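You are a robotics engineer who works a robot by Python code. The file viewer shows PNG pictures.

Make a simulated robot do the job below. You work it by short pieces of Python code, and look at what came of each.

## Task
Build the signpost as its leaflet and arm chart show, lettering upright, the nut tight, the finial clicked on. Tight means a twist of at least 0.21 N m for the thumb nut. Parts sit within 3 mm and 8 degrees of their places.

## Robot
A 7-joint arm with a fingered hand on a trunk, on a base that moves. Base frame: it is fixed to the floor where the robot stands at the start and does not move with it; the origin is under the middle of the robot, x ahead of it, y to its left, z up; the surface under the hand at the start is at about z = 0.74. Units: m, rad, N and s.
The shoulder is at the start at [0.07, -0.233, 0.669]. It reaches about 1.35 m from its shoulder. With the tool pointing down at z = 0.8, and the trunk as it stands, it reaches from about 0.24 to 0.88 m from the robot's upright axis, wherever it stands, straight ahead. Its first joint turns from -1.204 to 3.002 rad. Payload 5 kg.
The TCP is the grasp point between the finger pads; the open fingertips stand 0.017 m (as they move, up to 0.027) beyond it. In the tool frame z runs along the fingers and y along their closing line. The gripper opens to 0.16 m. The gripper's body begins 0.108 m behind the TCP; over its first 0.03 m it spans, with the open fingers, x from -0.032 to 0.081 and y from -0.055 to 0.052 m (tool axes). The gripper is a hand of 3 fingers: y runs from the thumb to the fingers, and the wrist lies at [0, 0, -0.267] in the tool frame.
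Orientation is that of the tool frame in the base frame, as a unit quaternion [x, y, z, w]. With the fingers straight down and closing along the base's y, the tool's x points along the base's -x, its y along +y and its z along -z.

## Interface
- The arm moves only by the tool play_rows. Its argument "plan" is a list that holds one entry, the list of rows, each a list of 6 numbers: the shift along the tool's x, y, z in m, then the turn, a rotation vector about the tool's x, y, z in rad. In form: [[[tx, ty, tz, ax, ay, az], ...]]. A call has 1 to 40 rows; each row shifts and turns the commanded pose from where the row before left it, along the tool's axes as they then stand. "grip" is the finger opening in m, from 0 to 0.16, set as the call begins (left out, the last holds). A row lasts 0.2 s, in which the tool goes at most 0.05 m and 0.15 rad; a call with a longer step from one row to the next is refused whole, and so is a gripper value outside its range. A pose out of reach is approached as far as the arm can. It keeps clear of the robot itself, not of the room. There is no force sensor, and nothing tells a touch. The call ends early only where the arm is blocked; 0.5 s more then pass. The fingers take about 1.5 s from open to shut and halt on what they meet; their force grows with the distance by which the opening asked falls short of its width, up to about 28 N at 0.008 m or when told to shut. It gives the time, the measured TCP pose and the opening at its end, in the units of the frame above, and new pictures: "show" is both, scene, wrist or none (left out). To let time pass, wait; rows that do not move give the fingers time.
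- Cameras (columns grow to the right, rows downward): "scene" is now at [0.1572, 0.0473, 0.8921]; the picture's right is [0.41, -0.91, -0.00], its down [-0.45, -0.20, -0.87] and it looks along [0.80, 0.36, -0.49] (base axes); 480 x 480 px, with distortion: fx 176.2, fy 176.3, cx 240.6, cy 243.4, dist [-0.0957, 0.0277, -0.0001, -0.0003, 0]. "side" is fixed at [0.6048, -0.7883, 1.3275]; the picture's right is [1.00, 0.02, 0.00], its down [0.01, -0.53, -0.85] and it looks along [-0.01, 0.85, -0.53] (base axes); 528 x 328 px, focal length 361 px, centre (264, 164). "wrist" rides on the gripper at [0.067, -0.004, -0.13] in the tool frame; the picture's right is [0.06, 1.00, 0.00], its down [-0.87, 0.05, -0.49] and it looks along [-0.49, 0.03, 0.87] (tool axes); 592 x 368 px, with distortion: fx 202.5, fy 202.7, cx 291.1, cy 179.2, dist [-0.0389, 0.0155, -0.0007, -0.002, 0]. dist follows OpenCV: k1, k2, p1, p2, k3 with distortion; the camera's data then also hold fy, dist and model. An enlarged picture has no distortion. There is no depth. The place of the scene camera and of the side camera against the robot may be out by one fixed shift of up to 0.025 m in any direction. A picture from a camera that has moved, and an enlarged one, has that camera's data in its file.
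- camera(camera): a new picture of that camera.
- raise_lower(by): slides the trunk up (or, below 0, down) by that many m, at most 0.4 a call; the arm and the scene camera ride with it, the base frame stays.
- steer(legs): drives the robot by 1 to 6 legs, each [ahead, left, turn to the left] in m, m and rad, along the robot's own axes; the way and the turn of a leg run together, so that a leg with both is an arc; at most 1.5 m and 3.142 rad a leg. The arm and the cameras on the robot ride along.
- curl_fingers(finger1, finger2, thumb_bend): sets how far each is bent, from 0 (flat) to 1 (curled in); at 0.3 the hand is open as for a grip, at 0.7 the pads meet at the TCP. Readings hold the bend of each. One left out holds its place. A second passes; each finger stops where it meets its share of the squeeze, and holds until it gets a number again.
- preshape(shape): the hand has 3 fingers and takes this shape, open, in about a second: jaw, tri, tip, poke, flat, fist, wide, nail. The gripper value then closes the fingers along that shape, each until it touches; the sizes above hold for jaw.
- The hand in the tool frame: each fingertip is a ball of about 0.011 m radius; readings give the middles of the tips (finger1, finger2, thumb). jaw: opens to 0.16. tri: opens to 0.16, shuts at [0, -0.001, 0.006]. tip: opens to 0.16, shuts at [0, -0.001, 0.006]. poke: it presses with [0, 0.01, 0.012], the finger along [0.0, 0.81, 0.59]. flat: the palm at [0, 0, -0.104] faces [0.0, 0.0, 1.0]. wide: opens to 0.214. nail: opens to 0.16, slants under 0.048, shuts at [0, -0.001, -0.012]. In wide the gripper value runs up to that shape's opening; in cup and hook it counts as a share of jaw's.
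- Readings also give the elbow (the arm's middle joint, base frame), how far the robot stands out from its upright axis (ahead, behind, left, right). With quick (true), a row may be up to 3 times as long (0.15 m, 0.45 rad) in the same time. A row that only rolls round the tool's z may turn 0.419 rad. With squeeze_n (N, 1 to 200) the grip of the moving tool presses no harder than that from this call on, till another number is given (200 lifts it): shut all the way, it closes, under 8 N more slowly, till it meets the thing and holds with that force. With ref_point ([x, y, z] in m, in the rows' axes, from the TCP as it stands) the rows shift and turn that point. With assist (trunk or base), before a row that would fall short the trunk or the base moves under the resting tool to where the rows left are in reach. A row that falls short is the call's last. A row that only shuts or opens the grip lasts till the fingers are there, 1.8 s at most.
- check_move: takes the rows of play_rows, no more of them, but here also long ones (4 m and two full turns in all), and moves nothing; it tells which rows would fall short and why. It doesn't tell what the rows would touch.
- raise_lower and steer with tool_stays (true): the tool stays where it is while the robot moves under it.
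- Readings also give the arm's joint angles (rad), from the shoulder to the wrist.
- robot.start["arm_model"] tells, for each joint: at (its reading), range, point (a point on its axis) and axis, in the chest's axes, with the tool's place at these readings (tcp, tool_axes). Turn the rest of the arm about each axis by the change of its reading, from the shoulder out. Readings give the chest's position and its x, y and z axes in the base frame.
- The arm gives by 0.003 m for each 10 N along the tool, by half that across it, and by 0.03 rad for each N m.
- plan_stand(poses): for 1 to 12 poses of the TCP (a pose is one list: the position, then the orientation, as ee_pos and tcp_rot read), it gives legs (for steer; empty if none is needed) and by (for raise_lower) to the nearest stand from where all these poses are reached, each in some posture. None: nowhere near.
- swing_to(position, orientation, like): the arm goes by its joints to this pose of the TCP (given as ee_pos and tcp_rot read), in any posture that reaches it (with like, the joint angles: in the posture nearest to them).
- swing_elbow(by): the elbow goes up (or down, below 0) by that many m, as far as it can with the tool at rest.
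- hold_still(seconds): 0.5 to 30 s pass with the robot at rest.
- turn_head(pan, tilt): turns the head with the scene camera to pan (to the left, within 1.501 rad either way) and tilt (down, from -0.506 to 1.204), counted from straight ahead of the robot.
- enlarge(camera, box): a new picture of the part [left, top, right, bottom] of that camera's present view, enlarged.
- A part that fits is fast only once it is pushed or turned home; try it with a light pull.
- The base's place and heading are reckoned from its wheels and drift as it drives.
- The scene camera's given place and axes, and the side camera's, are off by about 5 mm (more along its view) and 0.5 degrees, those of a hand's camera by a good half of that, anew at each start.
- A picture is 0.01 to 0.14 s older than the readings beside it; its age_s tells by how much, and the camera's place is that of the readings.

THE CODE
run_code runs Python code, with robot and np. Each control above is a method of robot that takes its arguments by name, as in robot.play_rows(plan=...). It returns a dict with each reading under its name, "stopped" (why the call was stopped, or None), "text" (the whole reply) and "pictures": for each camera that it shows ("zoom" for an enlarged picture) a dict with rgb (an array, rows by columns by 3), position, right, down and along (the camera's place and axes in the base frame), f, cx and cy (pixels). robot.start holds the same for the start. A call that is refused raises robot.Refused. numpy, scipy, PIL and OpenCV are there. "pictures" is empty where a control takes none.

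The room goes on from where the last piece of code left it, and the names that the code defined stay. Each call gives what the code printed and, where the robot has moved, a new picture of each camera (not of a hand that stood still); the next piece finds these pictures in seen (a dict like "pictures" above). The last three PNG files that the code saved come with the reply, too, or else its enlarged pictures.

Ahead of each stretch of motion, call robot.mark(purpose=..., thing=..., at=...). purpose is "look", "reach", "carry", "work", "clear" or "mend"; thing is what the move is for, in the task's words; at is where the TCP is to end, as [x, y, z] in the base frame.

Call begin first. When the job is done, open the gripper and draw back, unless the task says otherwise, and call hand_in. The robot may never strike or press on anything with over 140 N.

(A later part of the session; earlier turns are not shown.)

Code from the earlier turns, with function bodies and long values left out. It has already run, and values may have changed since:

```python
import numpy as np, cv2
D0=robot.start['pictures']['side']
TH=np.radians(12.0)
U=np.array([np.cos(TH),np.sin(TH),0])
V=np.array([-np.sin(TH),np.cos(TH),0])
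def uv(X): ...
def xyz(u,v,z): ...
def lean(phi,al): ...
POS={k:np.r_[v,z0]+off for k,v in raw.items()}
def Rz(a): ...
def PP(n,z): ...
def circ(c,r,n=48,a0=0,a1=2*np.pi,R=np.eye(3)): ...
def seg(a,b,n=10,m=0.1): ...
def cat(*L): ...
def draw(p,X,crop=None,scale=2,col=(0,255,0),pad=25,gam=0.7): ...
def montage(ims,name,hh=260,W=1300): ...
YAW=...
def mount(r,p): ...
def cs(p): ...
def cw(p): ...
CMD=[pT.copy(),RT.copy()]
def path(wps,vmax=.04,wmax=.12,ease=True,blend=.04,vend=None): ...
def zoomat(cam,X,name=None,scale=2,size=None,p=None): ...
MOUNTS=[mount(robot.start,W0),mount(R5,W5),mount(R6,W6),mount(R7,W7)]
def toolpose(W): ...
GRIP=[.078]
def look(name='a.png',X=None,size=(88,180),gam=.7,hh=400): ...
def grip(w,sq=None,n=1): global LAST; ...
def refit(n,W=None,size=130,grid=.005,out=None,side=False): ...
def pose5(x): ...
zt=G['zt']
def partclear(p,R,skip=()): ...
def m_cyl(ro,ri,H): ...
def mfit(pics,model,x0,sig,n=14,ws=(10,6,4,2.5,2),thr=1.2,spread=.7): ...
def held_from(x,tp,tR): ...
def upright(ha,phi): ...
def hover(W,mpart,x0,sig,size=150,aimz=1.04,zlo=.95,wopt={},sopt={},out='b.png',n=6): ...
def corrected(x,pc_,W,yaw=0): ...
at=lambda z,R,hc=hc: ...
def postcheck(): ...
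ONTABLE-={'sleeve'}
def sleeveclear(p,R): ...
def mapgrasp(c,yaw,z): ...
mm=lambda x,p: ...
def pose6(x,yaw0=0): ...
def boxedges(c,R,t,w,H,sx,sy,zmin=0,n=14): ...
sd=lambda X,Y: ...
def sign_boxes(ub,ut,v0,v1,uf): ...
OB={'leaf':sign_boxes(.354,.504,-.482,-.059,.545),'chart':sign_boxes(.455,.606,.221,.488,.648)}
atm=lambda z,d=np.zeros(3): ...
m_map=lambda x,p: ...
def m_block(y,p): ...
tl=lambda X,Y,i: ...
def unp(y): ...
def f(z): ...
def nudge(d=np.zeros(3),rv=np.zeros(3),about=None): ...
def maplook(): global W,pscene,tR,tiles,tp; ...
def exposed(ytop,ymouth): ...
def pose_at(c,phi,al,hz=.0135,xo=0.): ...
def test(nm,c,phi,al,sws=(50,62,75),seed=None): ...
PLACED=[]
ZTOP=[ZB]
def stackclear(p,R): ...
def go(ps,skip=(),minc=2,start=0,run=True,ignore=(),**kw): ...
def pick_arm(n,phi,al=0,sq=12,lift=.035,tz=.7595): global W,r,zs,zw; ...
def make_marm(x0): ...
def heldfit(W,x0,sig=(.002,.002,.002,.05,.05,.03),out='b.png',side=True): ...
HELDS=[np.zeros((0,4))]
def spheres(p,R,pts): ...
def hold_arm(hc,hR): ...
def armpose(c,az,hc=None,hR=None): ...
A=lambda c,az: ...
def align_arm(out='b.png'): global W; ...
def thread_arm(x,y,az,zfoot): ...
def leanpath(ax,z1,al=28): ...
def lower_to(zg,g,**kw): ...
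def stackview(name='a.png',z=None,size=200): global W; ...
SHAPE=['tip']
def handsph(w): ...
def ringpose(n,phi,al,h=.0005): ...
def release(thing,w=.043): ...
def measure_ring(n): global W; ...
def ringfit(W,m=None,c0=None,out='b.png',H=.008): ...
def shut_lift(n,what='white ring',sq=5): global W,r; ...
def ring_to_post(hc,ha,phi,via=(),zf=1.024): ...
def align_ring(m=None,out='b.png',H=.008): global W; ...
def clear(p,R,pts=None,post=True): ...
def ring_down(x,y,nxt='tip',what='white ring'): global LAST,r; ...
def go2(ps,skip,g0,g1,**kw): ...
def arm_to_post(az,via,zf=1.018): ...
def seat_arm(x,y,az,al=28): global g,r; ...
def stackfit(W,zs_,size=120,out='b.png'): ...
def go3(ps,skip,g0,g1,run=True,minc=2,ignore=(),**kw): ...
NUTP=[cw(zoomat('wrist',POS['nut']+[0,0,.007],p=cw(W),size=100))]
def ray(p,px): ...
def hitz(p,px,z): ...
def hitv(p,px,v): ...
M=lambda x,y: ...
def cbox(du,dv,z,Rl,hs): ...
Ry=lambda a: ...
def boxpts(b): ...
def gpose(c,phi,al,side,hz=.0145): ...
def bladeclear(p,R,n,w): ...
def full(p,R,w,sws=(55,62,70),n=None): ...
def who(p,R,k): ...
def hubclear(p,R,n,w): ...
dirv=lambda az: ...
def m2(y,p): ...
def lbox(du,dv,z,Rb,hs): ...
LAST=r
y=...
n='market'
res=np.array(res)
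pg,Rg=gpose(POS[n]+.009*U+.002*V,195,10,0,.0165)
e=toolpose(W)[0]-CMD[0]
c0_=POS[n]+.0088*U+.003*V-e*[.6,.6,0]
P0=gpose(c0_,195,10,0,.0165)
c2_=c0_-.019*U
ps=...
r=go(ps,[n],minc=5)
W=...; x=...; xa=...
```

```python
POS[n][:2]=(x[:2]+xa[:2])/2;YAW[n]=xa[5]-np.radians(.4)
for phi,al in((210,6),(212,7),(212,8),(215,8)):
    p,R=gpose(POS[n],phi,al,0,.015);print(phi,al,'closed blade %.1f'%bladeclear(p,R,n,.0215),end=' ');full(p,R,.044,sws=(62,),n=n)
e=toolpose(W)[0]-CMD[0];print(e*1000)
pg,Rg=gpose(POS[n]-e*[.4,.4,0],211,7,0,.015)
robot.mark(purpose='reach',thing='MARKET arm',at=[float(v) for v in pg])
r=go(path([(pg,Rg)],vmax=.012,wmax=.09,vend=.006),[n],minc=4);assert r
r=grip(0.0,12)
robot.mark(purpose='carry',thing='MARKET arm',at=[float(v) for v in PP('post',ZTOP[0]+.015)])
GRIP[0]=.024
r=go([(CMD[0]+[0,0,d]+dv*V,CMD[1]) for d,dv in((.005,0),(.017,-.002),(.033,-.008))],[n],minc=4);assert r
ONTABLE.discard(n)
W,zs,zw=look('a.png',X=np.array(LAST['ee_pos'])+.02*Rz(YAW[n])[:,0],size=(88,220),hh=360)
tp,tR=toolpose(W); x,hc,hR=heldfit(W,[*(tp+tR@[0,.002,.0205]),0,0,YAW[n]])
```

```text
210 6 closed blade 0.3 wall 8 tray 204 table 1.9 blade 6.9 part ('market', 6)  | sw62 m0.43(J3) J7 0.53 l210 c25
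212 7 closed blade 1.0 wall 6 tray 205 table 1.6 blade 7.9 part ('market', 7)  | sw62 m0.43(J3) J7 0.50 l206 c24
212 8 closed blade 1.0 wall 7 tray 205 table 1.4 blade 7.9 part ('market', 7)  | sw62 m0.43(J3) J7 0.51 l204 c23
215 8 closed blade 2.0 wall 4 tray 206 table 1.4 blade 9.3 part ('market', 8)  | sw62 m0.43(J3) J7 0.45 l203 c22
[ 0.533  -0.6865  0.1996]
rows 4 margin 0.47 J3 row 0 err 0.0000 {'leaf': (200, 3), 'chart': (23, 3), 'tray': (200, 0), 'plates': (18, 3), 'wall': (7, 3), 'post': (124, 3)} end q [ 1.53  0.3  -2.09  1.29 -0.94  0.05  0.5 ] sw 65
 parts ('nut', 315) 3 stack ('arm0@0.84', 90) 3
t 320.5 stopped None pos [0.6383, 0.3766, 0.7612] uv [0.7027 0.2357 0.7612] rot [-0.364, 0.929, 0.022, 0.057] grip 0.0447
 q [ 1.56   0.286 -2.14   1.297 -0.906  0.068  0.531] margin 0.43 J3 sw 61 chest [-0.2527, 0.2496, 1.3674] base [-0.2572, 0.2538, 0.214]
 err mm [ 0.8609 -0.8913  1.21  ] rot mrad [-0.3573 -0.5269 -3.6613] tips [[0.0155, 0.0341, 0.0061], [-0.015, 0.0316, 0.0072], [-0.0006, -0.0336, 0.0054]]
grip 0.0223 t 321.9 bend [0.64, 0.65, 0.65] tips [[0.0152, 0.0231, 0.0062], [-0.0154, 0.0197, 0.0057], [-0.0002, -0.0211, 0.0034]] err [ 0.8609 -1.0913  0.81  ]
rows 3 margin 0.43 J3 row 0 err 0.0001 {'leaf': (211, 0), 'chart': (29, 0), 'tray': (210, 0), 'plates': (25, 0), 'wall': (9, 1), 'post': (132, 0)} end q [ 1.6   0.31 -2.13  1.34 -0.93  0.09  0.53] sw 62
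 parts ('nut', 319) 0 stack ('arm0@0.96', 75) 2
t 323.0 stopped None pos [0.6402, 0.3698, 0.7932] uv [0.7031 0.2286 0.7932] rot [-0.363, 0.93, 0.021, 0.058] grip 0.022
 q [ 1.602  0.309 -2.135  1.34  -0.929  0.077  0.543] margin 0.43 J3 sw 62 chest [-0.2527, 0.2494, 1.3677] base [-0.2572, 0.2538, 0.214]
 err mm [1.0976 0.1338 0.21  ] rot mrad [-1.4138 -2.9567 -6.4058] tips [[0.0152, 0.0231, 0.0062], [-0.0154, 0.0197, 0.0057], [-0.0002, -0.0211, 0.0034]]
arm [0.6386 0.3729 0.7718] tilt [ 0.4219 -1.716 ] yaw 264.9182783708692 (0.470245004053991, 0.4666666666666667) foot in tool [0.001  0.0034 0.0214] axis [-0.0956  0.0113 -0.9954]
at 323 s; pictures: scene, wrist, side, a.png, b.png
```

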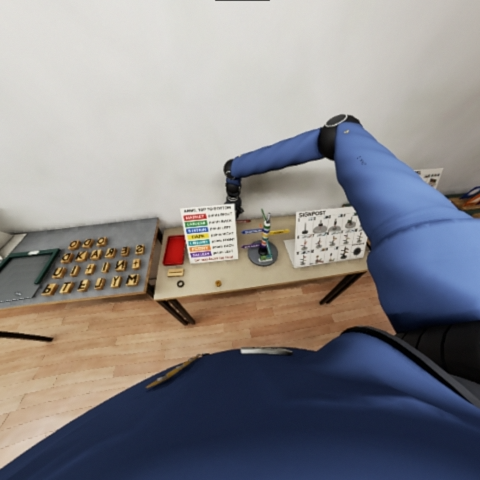

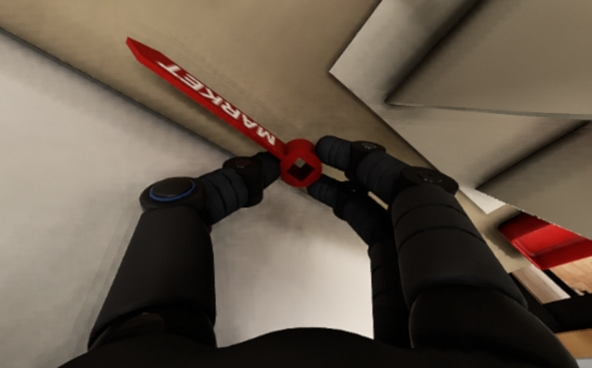

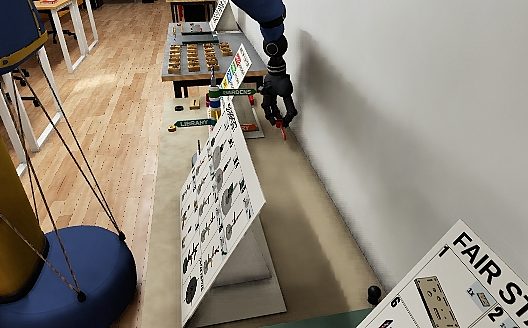

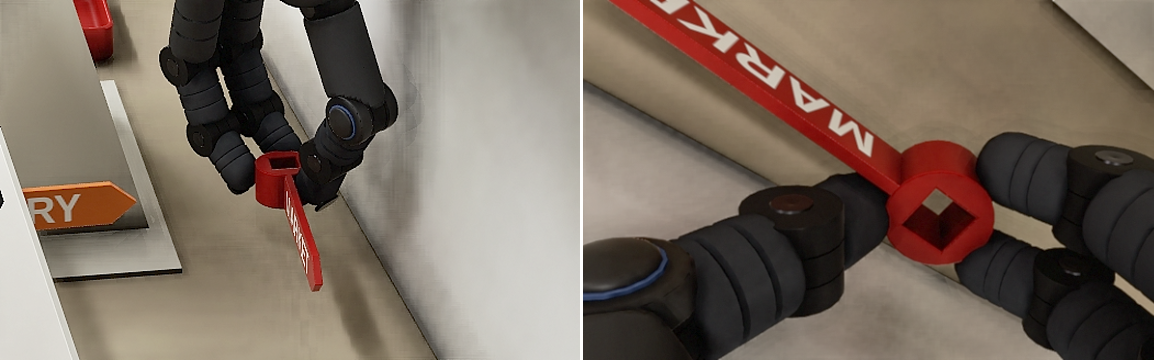

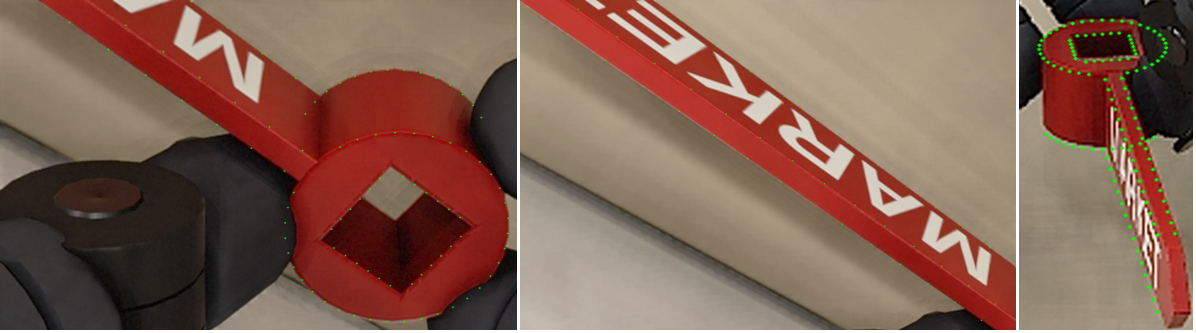

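```python
R0_=CMD[1].copy()
r=arm_to_post(270,[(xyz(.698,.205,.86),R0_),(xyz(.68,.175,1.0),266),(xyz(.57,.125,1.075),269)])
if r: x,y,b,hc2,hR2=align_arm()
```

```text
near tip [0. 0. 0. 0. 0. 0.]
rows 20 margin 0.26 J5 row 12 err 0.0001 {'leaf': (38, 18), 'chart': (25, 4), 'tray': (233, 0), 'plates': (56, 0), 'wall': (10, 0), 'post': (10, 17)} end q [ 2.01  0.78 -2.1   2.11 -1.16  0.11  0.67] sw 69
 parts ('nut', 333) 0 stack ('stack', 34) 18
t 327.3 stopped None pos [0.4475, 0.1761, 1.0389] uv [0.4743 0.0792 1.0389] rot [-0.399, 0.916, 0.024, 0.042] grip 0.022
 q [ 2.005  0.78  -2.084  2.11  -1.164  0.103  0.679] margin 0.30 J5 sw 70 chest [-0.2521, 0.2452, 1.3682] base [-0.2572, 0.2538, 0.214]
 err mm [ 1.2803 -0.0534 -0.4307] rot mrad [-0.271  -0.8768 -7.3402] tips [[0.0152, 0.0231, 0.0062], [-0.0154, 0.0197, 0.0057], [-0.0002, -0.0211, 0.0034]]
arm foot [0.4459 0.1802 1.0189] tilt [1.3943 0.1323] yaw -89.58462308645382 (0.3633052158374689, 0.44583333333333336) 
 tip [0.4457 0.1799 1.0453] (0.12887204951295717, 1.0) shank [0.4446 0.178 ] 11.523084635195582 (1.37982916198164, 0.2708333333333333) 
 hub-tip mm [0.2212 0.0341] hub-shank [1.3376 1.9749] toolerr [1.78   0.7243 0.129 ] [ 3.287  -1.1233 -5.6107] ee err [ 1.2803 -0.0534 -0.4307]
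at 327 s; pictures: scene, wrist, side, b.png
```

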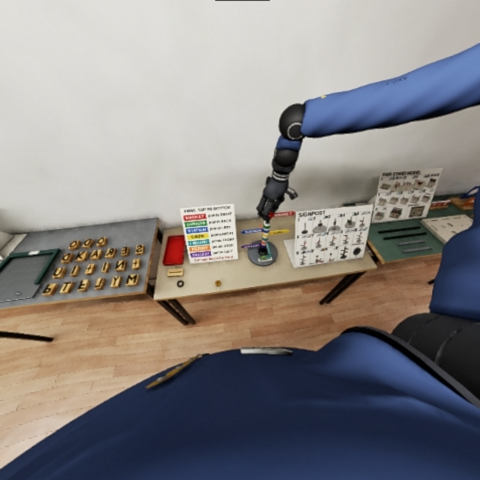

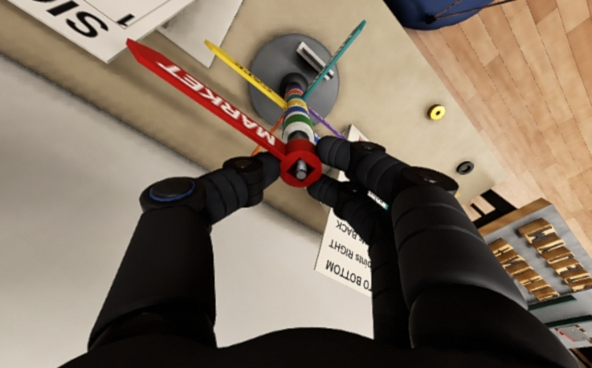

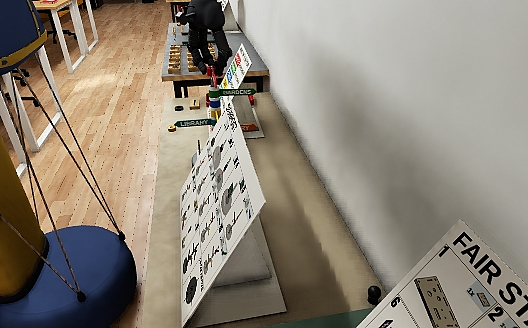

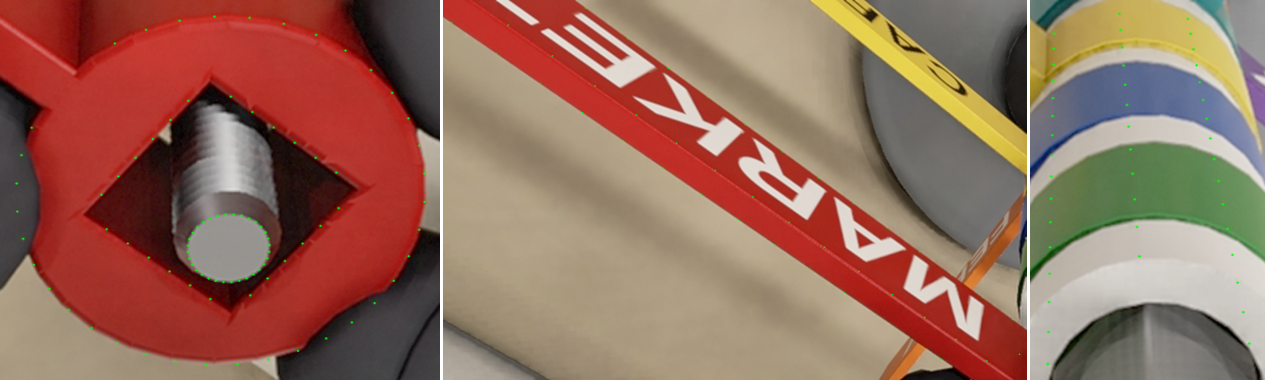

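```python
hc,hR=hc2,hR2;hold_arm(hc,hR)
ps,ax,dz=thread_arm(x,y,270,.990)
ps.append((ps[-1][0]-[0,0,.004],ps[-1][1]))
r=go(ps,minc=-3);assert r
stackview()
a=zoomat('side',PP('post',1.0),p=cs(D0));montage([(255*(a['rgb']/255.)**.7).astype(np.uint8)],'b.png',hh=450)
SHAPE[0]='nail';GRIP[0]=.046
for phi in(165,180,200,215,235):
    p,R=ringpose('washer',phi,0);print(phi,partclear(p,R,['washer']),end=' ');full(p,R,.046,sws=(55,65))
SHAPE[0]='tip';GRIP[0]=.022;print(uv(POS['map']),uv(POS['washer']),uv(POS['nut']))
```

```text
axis [0.4439 0.1792] dz -0.00012067903270374103
rows 5 margin 0.29 J5 row 0 err 0.0001 {'leaf': (26, 4), 'chart': (142, 4), 'tray': (447, 4), 'plates': (244, 4), 'wall': (233, 0), 'post': (5, 3)} end q [ 1.96  0.75 -2.11  2.1  -1.15  0.06  0.69] sw 68
 parts ('nut', 351) 4 stack ('stack', 5) 4
t 328.7 stopped None pos [0.4464, 0.1762, 1.0082] uv [0.4733 0.0795 1.0082] rot [-0.4, 0.916, 0.014, 0.038] grip 0.0221
 q [ 1.958  0.759 -2.098  2.098 -1.159  0.056  0.679] margin 0.31 J5 sw 69 chest [-0.2519, 0.2456, 1.3682] base [-0.2572, 0.2538, 0.214]
 err mm [ 0.4464 -0.1635  1.3863] rot mrad [2.4936 0.5695 1.0979] tips [[0.0152, 0.0231, 0.0062], [-0.0154, 0.0197, 0.0057], [-0.0002, -0.0211, 0.0034]]
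165 ('nut', 90) wall 269 tray 38 table 0.5  | sw55 m0.18(J2) J7 2.15 l407 c105 | sw65 m0.25(J2) J7 2.08 l348 c105
180 ('nut', 83) wall 269 tray 52 table 0.5  | sw55 m0.18(J2) J7 1.88 l406 c97 | sw65 m0.25(J2) J7 1.81 l348 c97
200 ('nut', 59) wall 269 tray 50 table 0.5  | sw55 m0.18(J2) J7 1.53 l406 c76 | sw65 m0.25(J2) J7 1.46 l348 c76
215 ('nut', 58) wall 269 tray 33 table 0.5  | sw55 m0.18(J2) J7 1.27 l406 c62 | sw65 m0.25(J2) J7 1.20 l348 c62
235 ('nut', 80) wall 269 tray 14 table 0.5  | sw55 m0.18(J2) J7 0.92 l407 c49 | sw65 m0.25(J2) J7 0.85 l348 c49
[0.4092 0.5621 0.7395] [0.3477 0.5316 0.7395] [0.3229 0.341  0.7395]
at 329 s; pictures: scene, wrist, side, a.png, b.png
```

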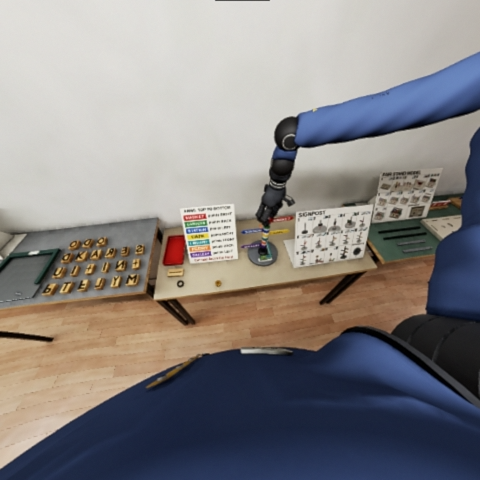

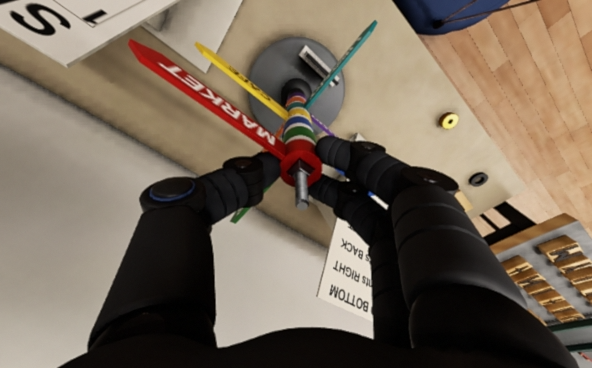

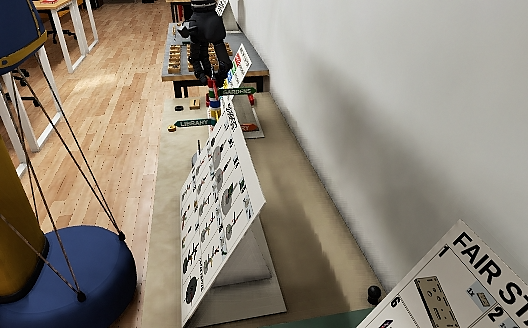

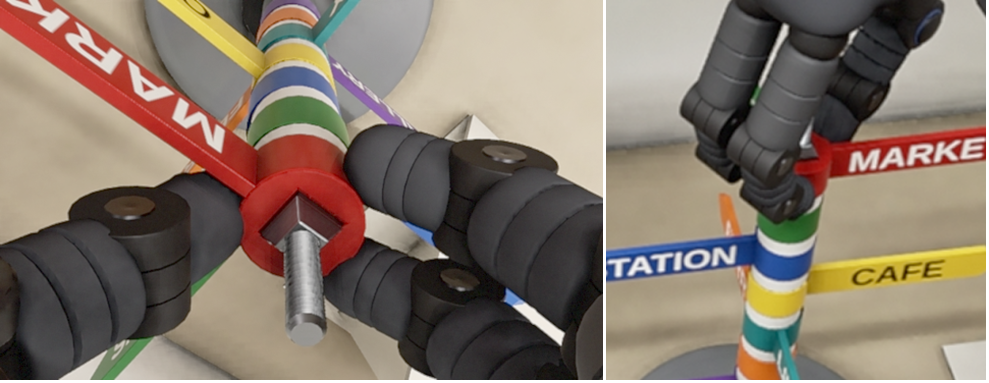

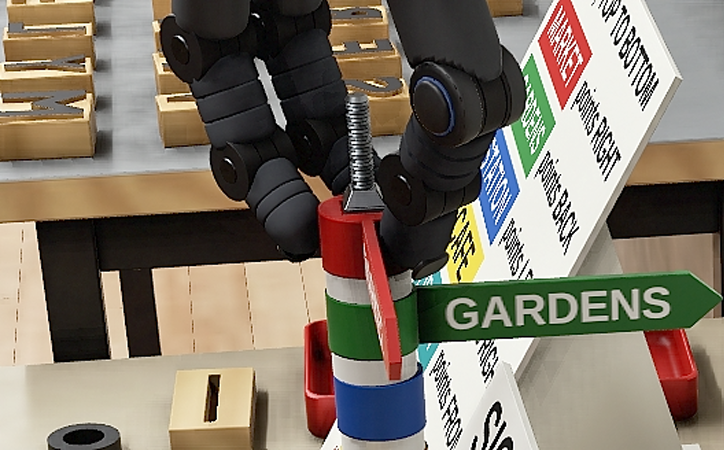

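```python
PLACED.append((.987,270));ZTOP[0]=1.007;HELDS[0]=np.zeros((0,4))
OB['tray'].append((np.array([.409,.562,.748]),np.eye(3),np.array([.021,.045,.01])))
SHAPE[0]='nail';ok=True
for g_ in(.04,.06,.1,.16):
    GRIP[0]=g_;print(g_,stackclear(*CMD),{k:int(v*1000) for k,v in clear(*CMD).items()})
pg,Rg=ringpose('washer',192,0,.0003)
ps=path([(xyz(.462,.088,1.062),lean(216,4)),(xyz(.39,.22,1.05),lean(208,2)),(xyz(.348,.48,.91),lean(195,0)),(pg+[0,0,.085],Rg),(pg+[0,0,.045],Rg)],vmax=.045,wmax=.14,blend=.03,vend=.014)
GRIP[0]=.16;go3(ps,['washer'],.16,.046,run=False);GRIP[0]=.046;full(pg,Rg,.046,sws=(60,))
SHAPE[0]='tip';GRIP[0]=.02
```

```text
0.04 ('arm270@0.99', 8) {'leaf': 76, 'chart': 148, 'tray': 443, 'plates': 284, 'wall': 222, 'post': 14}
0.06 ('arm270@0.99', 13) {'leaf': 71, 'chart': 147, 'tray': 436, 'plates': 281, 'wall': 219, 'post': 22}
0.1 ('arm270@0.99', 24) {'leaf': 58, 'chart': 146, 'tray': 423, 'plates': 276, 'wall': 213, 'post': 40}
0.16 ('arm270@0.99', 40) {'leaf': 45, 'chart': 150, 'tray': 404, 'plates': 271, 'wall': 199, 'post': 59}
rows 17 margin 0.27 J2 row 16 err 0.0000 {'leaf': (86, 0), 'chart': (102, 16), 'tray': (39, 16), 'plates': (105, 16), 'wall': (224, 0), 'post': (16, 2)} end q [ 1.59 -0.14 -2.09  1.72 -1.05 -0.06  1.63] sw 66
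  {'leaf': (51, 0), 'chart': (102, 16), 'tray': (39, 16), 'plates': (105, 16), 'wall': (200, 0), 'post': (11, 3), 'part': (117, 16, 'nut'), 'stack': (34, 0, 'arm270@0.99')}
NOT RUN 11
wall 272 tray 22 table 0.3  | sw60 m0.21(J2) J7 1.64 l377 c84
at 329 s; pictures: none, as the robot has not moved
```

```python
ps=path([(xyz(.467,.085,1.068),lean(216,4)),(xyz(.39,.22,1.06),lean(208,2)),(xyz(.348,.48,.91),lean(195,0)),(pg+[0,0,.085],Rg),(pg+[0,0,.045],Rg)],vmax=.045,wmax=.14,blend=.03,vend=.014)
robot.mark(purpose='clear',thing='MARKET arm',at=[float(v) for v in ps[3][0]])
r=robot.preshape(shape='nail');LAST=r;SHAPE[0]='nail';GRIP[0]=.16
robot.mark(purpose='reach',thing='black washer',at=[float(v) for v in pg])
r=go3(ps,['washer'],.16,.046,squeeze_n=5);assert r
W=robot.camera(camera='wrist')['pictures']['wrist'];MOUNTS.append(mount(LAST,W));e=toolpose(W)[0]-CMD[0];print(e*1000)
pw=cw(zoomat('wrist',POS['washer']+[0,0,.005],p=cw(W),size=100));pw['rgb']=(255*(pw['rgb']/255.)**.6).astype(np.uint8)
mw=lambda y,p:m_cyl(y[2],y[3],y[4])(np.r_[y[:2],zt,0,0],p)
xw,q=mfit([pw],mw,[*POS['washer'][:2],.018,.0102,.008],[.002,.002,.0005,.0005,.001],n=8,ws=(12,8,4,2.5,2));print(xw,q,uv(np.r_[xw[:2],0]))
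a=zoomat('side',PP('post',1.0),p=cs(D0))
montage([draw(pw,mw(xw,pw)[0],False,gam=1),(255*(a['rgb']/255.)**.7).astype(np.uint8)],'a.png',hh=450,W=1600)
```

```text
rows 17 margin 0.26 J5 row 1 err 0.0000 {'leaf': (85, 0), 'chart': (102, 16), 'tray': (39, 16), 'plates': (105, 16), 'wall': (222, 0), 'post': (19, 0)} end q [ 1.59 -0.14 -2.09  1.72 -1.05 -0.05  1.63] sw 66
  {'leaf': (51, 0), 'chart': (102, 16), 'tray': (39, 16), 'plates': (105, 16), 'wall': (200, 0), 'post': (19, 3), 'part': (117, 16, 'nut'), 'stack': (35, 0, 'arm270@0.99')}
t 333.5 stopped None pos [0.2306, 0.5921, 0.7853] uv [0.3487 0.5312 0.7853] rot [-0.208, 0.978, 0.0, -0.002] grip 0.0473
 q [ 1.553 -0.113 -2.063  1.714 -1.087 -0.084  1.604] margin 0.29 J2 sw 69 chest [-0.2542, 0.2512, 1.3748] base [-0.2572, 0.2538, 0.214]
 err mm [0.6236 0.7129 0.469 ] rot mrad [-0.8318  3.9131  0.2342] tips [[0.0146, 0.0338, -0.0109], [-0.0154, 0.0329, -0.0116], [0.0001, -0.0355, -0.013]]
[0.235  0.2625 0.5083]
[0.2304 0.5912 0.018  0.0104 0.009 ] (0.1905443798631478, 1.0) [0.3483 0.5303 0.    ]
at 334 s; pictures: scene, wrist, side, a.png
```

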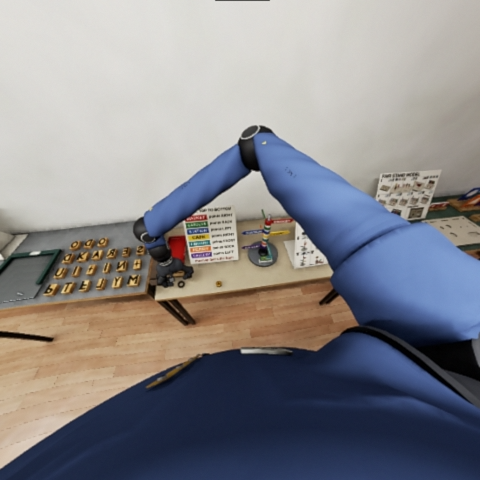

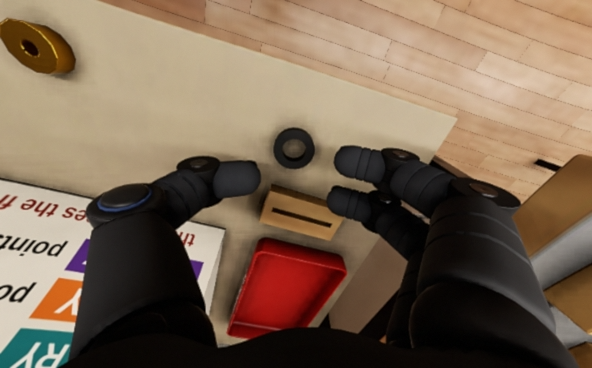

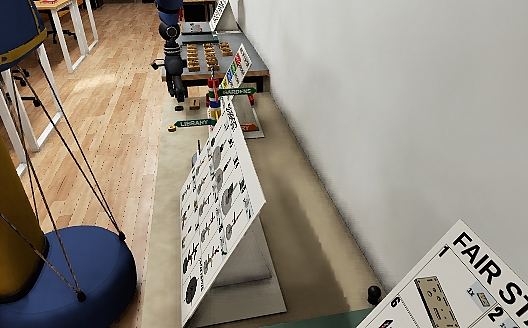

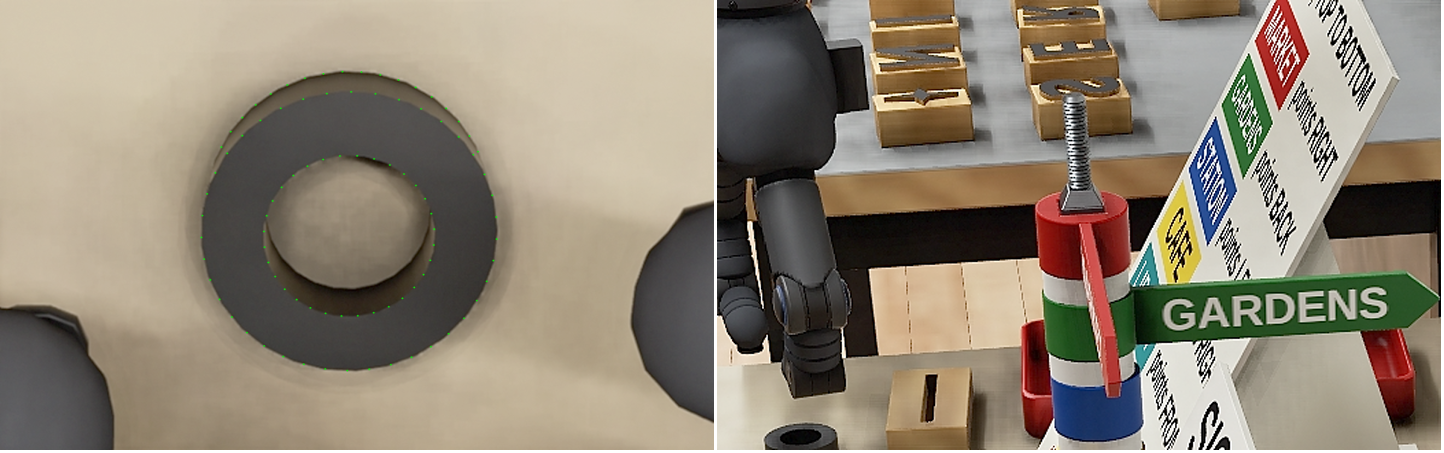

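```python
POS['washer'][:2]=xw[:2]
pg,Rg=ringpose('washer',192,0,.0003);pg=pg-e*[.5,.5,0]
r=go(path([(pg,Rg)],vmax=.02,vend=.005),['washer'],minc=1);assert r
shut_lift('washer','black washer')
m_wash=m_cyl(.018,.0104,.009)
_zoomat=zoomat
x,hc,ha=ringfit(W,m=m_wash,H=.009)
```

```text
rows 5 margin 0.28 J2 row 4 err 0.0001 {'leaf': (327, 4), 'chart': (83, 4), 'tray': (21, 4), 'plates': (87, 4), 'wall': (265, 0), 'post': (216, 4)} end q [ 1.49 -0.12 -2.1   1.66 -1.06 -0.12  1.57] sw 69
 parts ('nut', 95) 4 stack ('arm90@0.81', 249) 1
t 335.4 stopped None pos [0.2334, 0.5901, 0.7402] uv [0.351  0.5287 0.7402] rot [-0.208, 0.978, 0.001, -0.001] grip 0.0473
 q [ 1.494 -0.119 -2.1    1.66  -1.059 -0.122  1.562] margin 0.28 J2 sw 69 chest [-0.2544, 0.2512, 1.3747] base [-0.2572, 0.2538, 0.214]
 err mm [ 2.7198 -0.0057  0.369 ] rot mrad [1.5407 2.3724 0.2342] tips [[0.0146, 0.0338, -0.0109], [-0.0154, 0.0329, -0.0116], [0.0001, -0.0355, -0.013]]
grip 0.0241 t 336.7 bend [0.69, 0.72, 0.52] tips [[0.0148, 0.0241, -0.0109], [-0.0149, 0.0168, -0.0113], [0.0002, -0.0292, -0.0129]] err [ 2.8198 -0.0057  0.469 ]
t 338.1 stopped None pos [0.2321, 0.5911, 0.7712] uv [0.3499 0.5299 0.7712] rot [-0.207, 0.978, 0.0, -0.001] grip 0.0225
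 q [ 1.527 -0.105 -2.065  1.7   -1.089 -0.106  1.585] margin 0.30 J2 sw 69 chest [-0.2544, 0.2512, 1.3747] base [-0.2572, 0.2538, 0.214]
 err mm [ 1.4198  0.9943 -0.631 ] rot mrad [-0.416   1.9569 -1.7227] tips [[0.0152, 0.0225, -0.0121], [-0.0151, 0.0181, -0.0113], [0.0001, -0.0268, -0.0128]]
ring [0.2311 0.5887 0.7687] tilt [5.1466 3.7413] (0.224221744524354, 0.9111111111111111) foot in tool [ 0.0031 -0.0002  0.0022] axis [-0.0213 -0.1049 -0.9943]
at 338 s; pictures: scene, wrist, side, b.png
```

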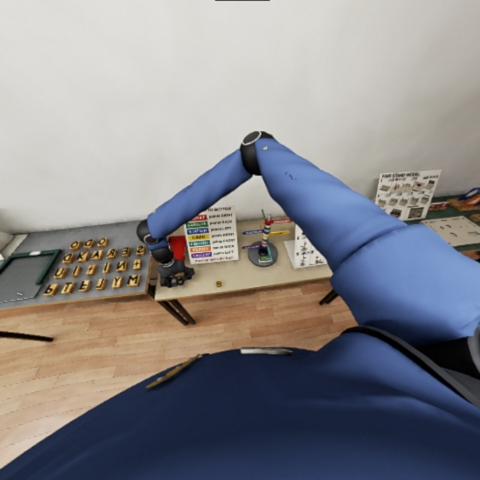

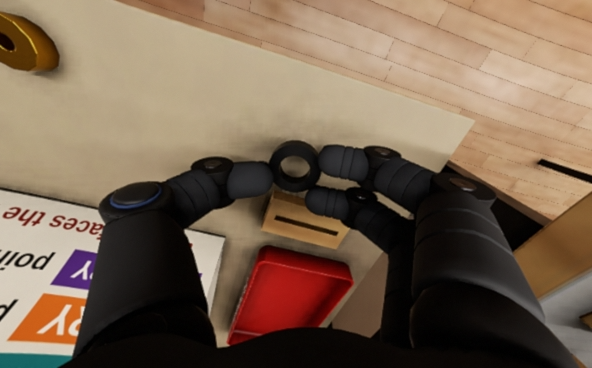

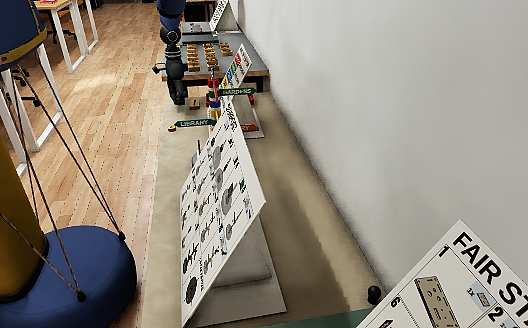

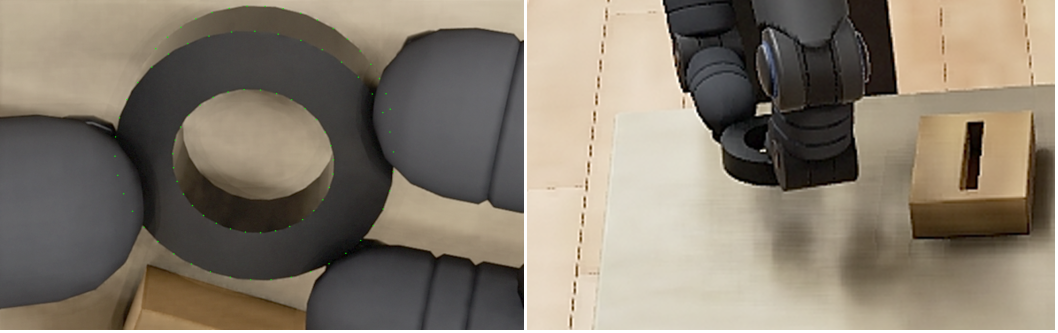

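```python
via=[(xyz(.35,.47,.90),lean(195,0)),(xyz(.40,.21,1.06),upright(ha,210))]
r=ring_to_post(hc,ha,215,via,zf=1.024)
if r: x,y=align_ring(m=m_wash,H=.009)
```

```text
near tip [0. 0. 0. 0. 0. 0.]
rows 23 margin 0.15 J5 row 15 err 0.0001 {'leaf': (103, 21), 'chart': (106, 0), 'tray': (39, 0), 'plates': (108, 0), 'wall': (225, 17), 'post': (3, 21)} end q [ 1.95  0.69 -2.06  2.09 -1.28  0.04  0.74] sw 69
 parts ('nut', 120) 0 stack ('stack', 18) 21
t 343.6 stopped None pos [0.4451, 0.1824, 1.0258] uv [0.4733 0.0859 1.0258] rot [-0.394, 0.918, -0.045, 0.03] grip 0.0219
 q [ 2.021  0.653 -2.138  2.101 -1.218  0.072  0.775] margin 0.25 J5 sw 64 chest [-0.2539, 0.2466, 1.3675] base [-0.2572, 0.2538, 0.214]
 err mm [-0.9875  0.4407 -0.4483] rot mrad [-2.1203  0.2511 -8.4518] tips [[0.0153, 0.0231, -0.0115], [-0.0149, 0.0174, -0.0118], [0.0001, -0.0273, -0.0132]]
ring [0.4441 0.1794 1.024 ] tilt [0.1597 0.433 ] (0.27811995660228855, 0.8222222222222222) foot in tool [ 0.0031 -0.0005  0.0024] tip [0.4441 0.1787 1.0455] (0.21610945595999526, 0.875) 
 ring-tip mm [-0.0176  0.6411] toolerr [-0.4502  0.1153  0.1554]
at 344 s; pictures: scene, wrist, side, b.png
```

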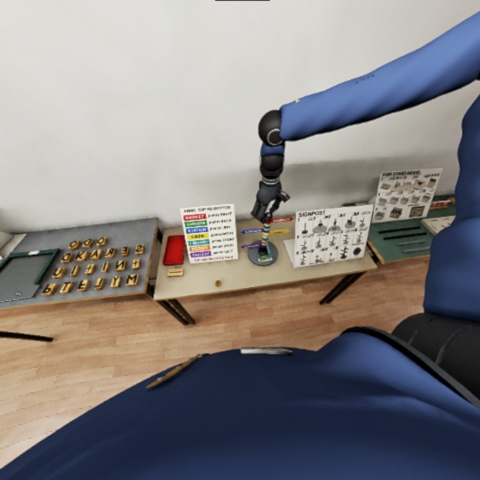

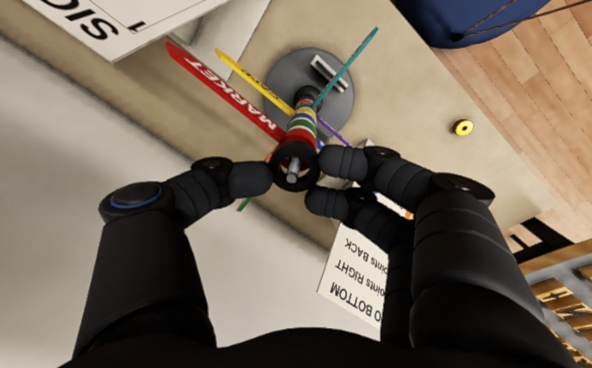

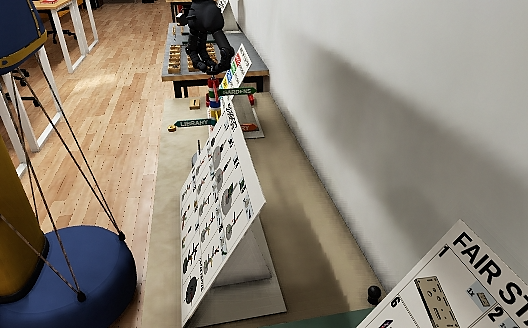

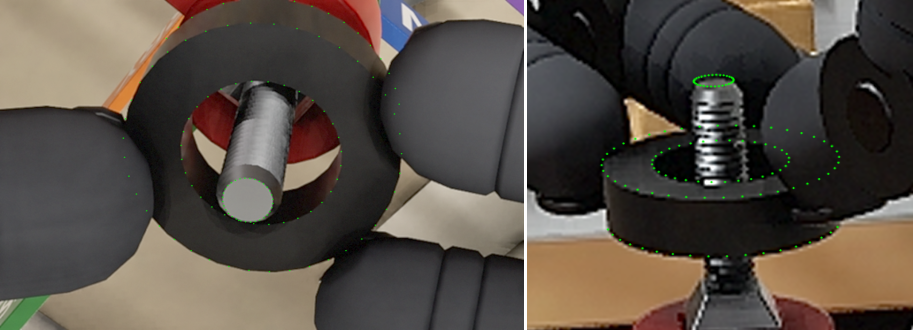

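```python
d=np.r_[y[:2]-x[:2],0];p0=CMD[0]+d
r=go([(p0-[0,0,k],CMD[1]) for k in(.005,.011,.015,.017)],minc=-3,ignore=('stack',));assert r
robot.mark(purpose='clear',thing='black washer',at=[float(v) for v in PP('post',1.065)])
r=grip(.046);GRIP[0]=.046;ZTOP[0]=1.016
W,zs,zw=look('a.png',X=PP('post',1.012),size=(88,160),gam=.55)
for phi in(165,180,200,215,235):
    p,R=ringpose('nut',phi,0);print(phi,stackclear(p,R),end=' ');full(p,R,.04,sws=(55,65))
```

```text
rows 4 margin 0.26 J5 row 0 err 0.0001 {'leaf': (95, 3), 'chart': (145, 3), 'tray': (442, 3), 'plates': (285, 3), 'wall': (225, 0), 'post': (3, 3)} end q [ 1.99  0.65 -2.15  2.09 -1.2   0.05  0.76] sw 64
 parts ('nut', 352) 3 stack ('stack', 3) 3
t 344.9 stopped None pos [0.4445, 0.1815, 1.0097] uv [0.4725 0.0851 1.0097] rot [-0.394, 0.918, -0.045, 0.03] grip 0.0218
 q [ 1.995  0.654 -2.145  2.096 -1.208  0.045  0.771] margin 0.26 J5 sw 64 chest [-0.2538, 0.2468, 1.3675] base [-0.2572, 0.2538, 0.214]
 err mm [-1.6051  0.1819  0.4517] rot mrad [-2.1203  0.2511 -8.4518] tips [[0.0152, 0.0222, -0.0108], [-0.0149, 0.0174, -0.0118], [0.0001, -0.0273, -0.0132]]
grip 0.0474 t 346.2 bend [0.63, 0.63, 0.46] tips [[0.0152, 0.0335, -0.0102], [-0.0146, 0.033, -0.0116], [-0.0007, -0.0349, -0.0132]] err [-1.7051 -0.1181  0.5517]
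165 ('arm90@0.93', 159) wall 262 tray 118 table 0.5  | sw55 m0.25(J3) J7 2.06 l300 c93 | sw65 m0.38(J3) J7 2.01 l256 c93
180 ('arm90@0.81', 140) wall 262 tray 117 table 0.5  | sw55 m0.25(J3) J7 1.79 l300 c105 | sw65 m0.38(J3) J7 1.74 l256 c105
200 ('arm90@0.81', 116) wall 262 tray 125 table 0.5  | sw55 m0.25(J3) J7 1.44 l300 c95 | sw65 m0.38(J3) J7 1.39 l256 c95
215 ('arm90@0.81', 104) wall 262 tray 136 table 0.5  | sw55 m0.25(J3) J7 1.18 l300 c81 | sw65 m0.38(J3) J7 1.13 l256 c81
235 ('arm90@0.81', 102) wall 262 tray 153 table 0.5  | sw55 m0.25(J3) J7 0.83 l300 c67 | sw65 m0.38(J3) J7 0.78 l256 c67
at 346 s; pictures: scene, wrist, side, a.png
```

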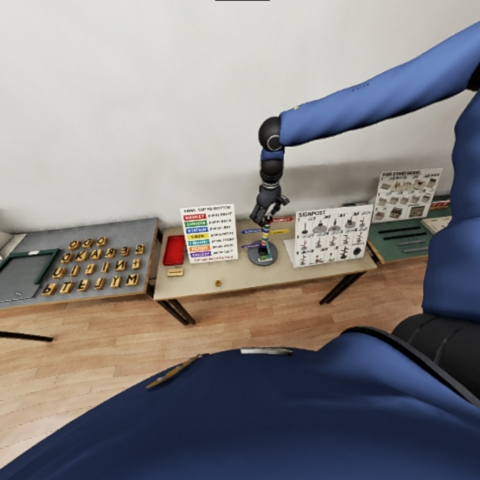

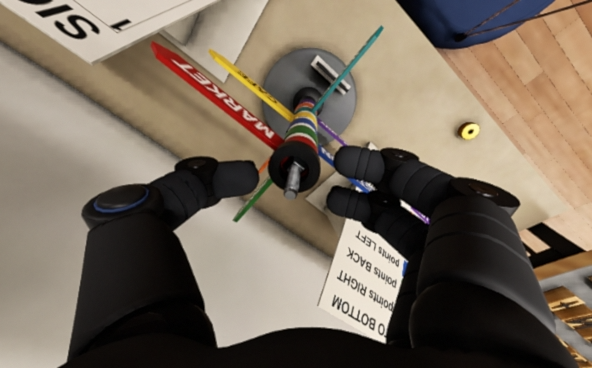

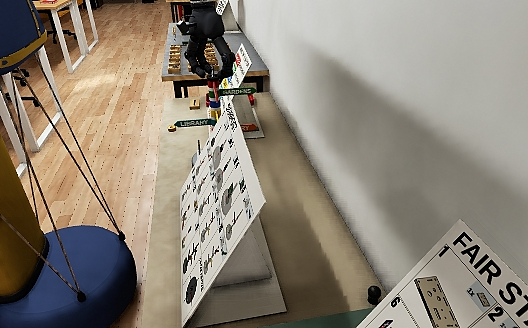

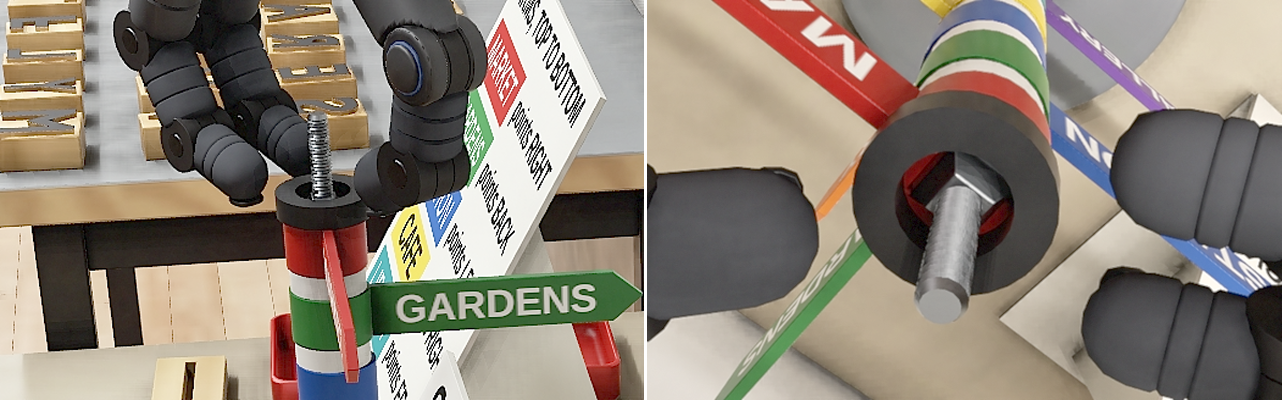

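```python
def m_nut(ro,ri,H,N=12):
    def m(x,p):
        c,R=pose6(x[:6]);ang=np.arange(N+1)*2*np.pi/N;Vx=np.c_[ro*np.cos(ang),ro*np.sin(ang),0*ang];L=[circ(c+R@[0,0,H],ri,16,R=R)]
        d=R.T@(p['position']-c);a=np.arctan2(d[1],d[0])
        for i in range(N):
            A,B=Vx[i]*.8+Vx[i+1]*.2,Vx[i]*.2+Vx[i+1]*.8;L.append(seg(c+R@(A+[0,0,H]),c+R@(B+[0,0,H]),4))
        k0=int(np.floor((m.a0 if m.a0 is not None else a)/(2*np.pi/N))) if False else m.k[id(p)] if id(p) in m.k else m.k.setdefault(id(p),int(np.floor(a/(2*np.pi/N))))
        for i in range(k0-1,k0+2):
            j=i%N;A,B=Vx[j]*.8+Vx[j+1]*.2,Vx[j]*.2+Vx[j+1]*.8;L.append(seg(c+R@A,c+R@B,4))
        return cat(*L)
    m.k={};m.a0=None
    return m
best=None
for yw in(0,7.5,15,22.5):
    KK={}
    def mn(y,p):
        m=m_nut(y[3],y[4],y[5]);m.k=KK;return m(np.r_[y[:2],zt,0,0,y[2]],p)
    xn,q=mfit(NUTP[:1],mn,[*POS['nut'][:2],np.radians(yw),.015,.0045,.012],[.002,.002,.08,.001,.0006,.0015],n=4,ws=(14,8,4,2.5))
    print(xn,np.degrees(xn[2]),q)
    if best is None or q[1]>best[1][1]:best=(xn,q,mn(xn,NUTP[0])[0])
sc=zoomat('scene',xyz(.39,-.16,.80),size=80)
montage([draw(NUTP[0],best[2],scale=1),sc['rgb']],'a.png',hh=560,W=1700)
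```

```text
[0.2453 0.4009 0.1176 0.0149 0.0045 0.0131] 6.735345422514442 (0.4342519645234351, 0.6710526315789473)
[0.2453 0.4009 0.121  0.0149 0.0045 0.0131] 6.930319282087039 (0.39761892323591247, 0.6447368421052632)
[0.2453 0.4009 0.1185 0.0149 0.0045 0.0131] 6.787009952681571 (0.3849977406137918, 0.6710526315789473)
[0.2453 0.4009 0.643  0.0149 0.0045 0.0132] 36.839883583635356 (0.36363225416800204, 0.618421052631579)
at 346 s; pictures: a.png
```

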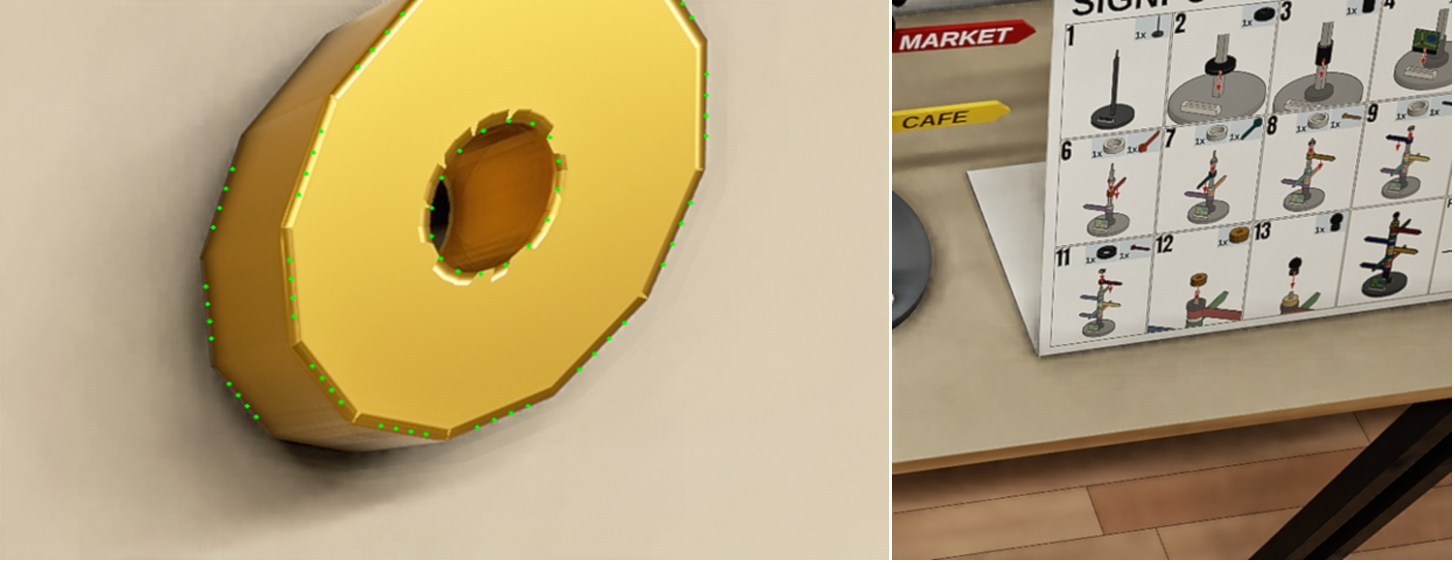

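```python
POS['nut'][:2]=best[0][:2]
pg,Rg=ringpose('nut',255,0,.0003)
robot.mark(purpose='reach',thing='thumb nut',at=[float(v) for v in pg])
ps=path([(CMD[0]+[0,0,.055],CMD[1].copy()),(xyz(.39,.2,1.05),lean(232,0)),(xyz(.328,.325,.90),lean(250,0)),(pg+[0,0,.085],Rg),(pg+[0,0,.045],Rg)],vmax=.045,wmax=.14,blend=.02,vend=.014)
full(pg,Rg,.04,sws=(60,))
r=go3(ps,['nut'],.046,.040,squeeze_n=5);assert r
W=robot.camera(camera='wrist')['pictures']['wrist'];MOUNTS.append(mount(LAST,W));e=toolpose(W)[0]-CMD[0];print(e*1000)
pw=cw(zoomat('wrist',POS['nut']+[0,0,.007],p=cw(W),size=100));KK={}
xn,q=mfit([pw],mn,best[0],[.002,.002,.03,.0003,.0004,.0005],n=6,ws=(14,8,4,2.5,2));print(xn,q)
montage([draw(pw,mn(xn,pw)[0],False)],'a.png',hh=450)
```

```text
wall 259 tray 166 table 0.3  | sw60 m0.32(J3) J7 0.46 l278 c57
rows 14 margin 0.22 J5 row 1 err 0.0000 {'leaf': (96, 0), 'chart': (79, 13), 'tray': (170, 13), 'plates': (85, 13), 'wall': (222, 0), 'post': (14, 0)} end q [ 1.61  0.18 -2.16  2.04 -1.03 -0.21  0.48] sw 64
  {'leaf': (90, 0), 'chart': (79, 13), 'tray': (170, 13), 'plates': (85, 13), 'wall': (221, 0), 'post': (14, 0), 'part': (601, 0, 'finial'), 'stack': (11, 0, 'stack')}
t 349.4 stopped None pos [0.2475, 0.4014, 0.7862] uv [0.3255 0.3412 0.7862] rot [-0.686, 0.728, 0.0, -0.001] grip 0.0398
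 q [ 1.627  0.173 -2.18   2.039 -1.007 -0.209  0.49 ] margin 0.39 J3 sw 63 chest [-0.2537, 0.2501, 1.368] base [-0.2572, 0.2538, 0.214]
 err mm [1.1585 0.5351 1.369 ] rot mrad [-1.3763  1.4503 -7.0286] tips [[0.0155, 0.0307, -0.0124], [-0.0149, 0.0297, -0.0118], [-0.0003, -0.0315, -0.0126]]
[2.3136 1.0259 1.1123]
[0.2456 0.4022 0.1177 0.0148 0.0045 0.0137] (0.42527113472479305, 0.8289473684210527)
at 349 s; pictures: scene, wrist, side, a.png
```

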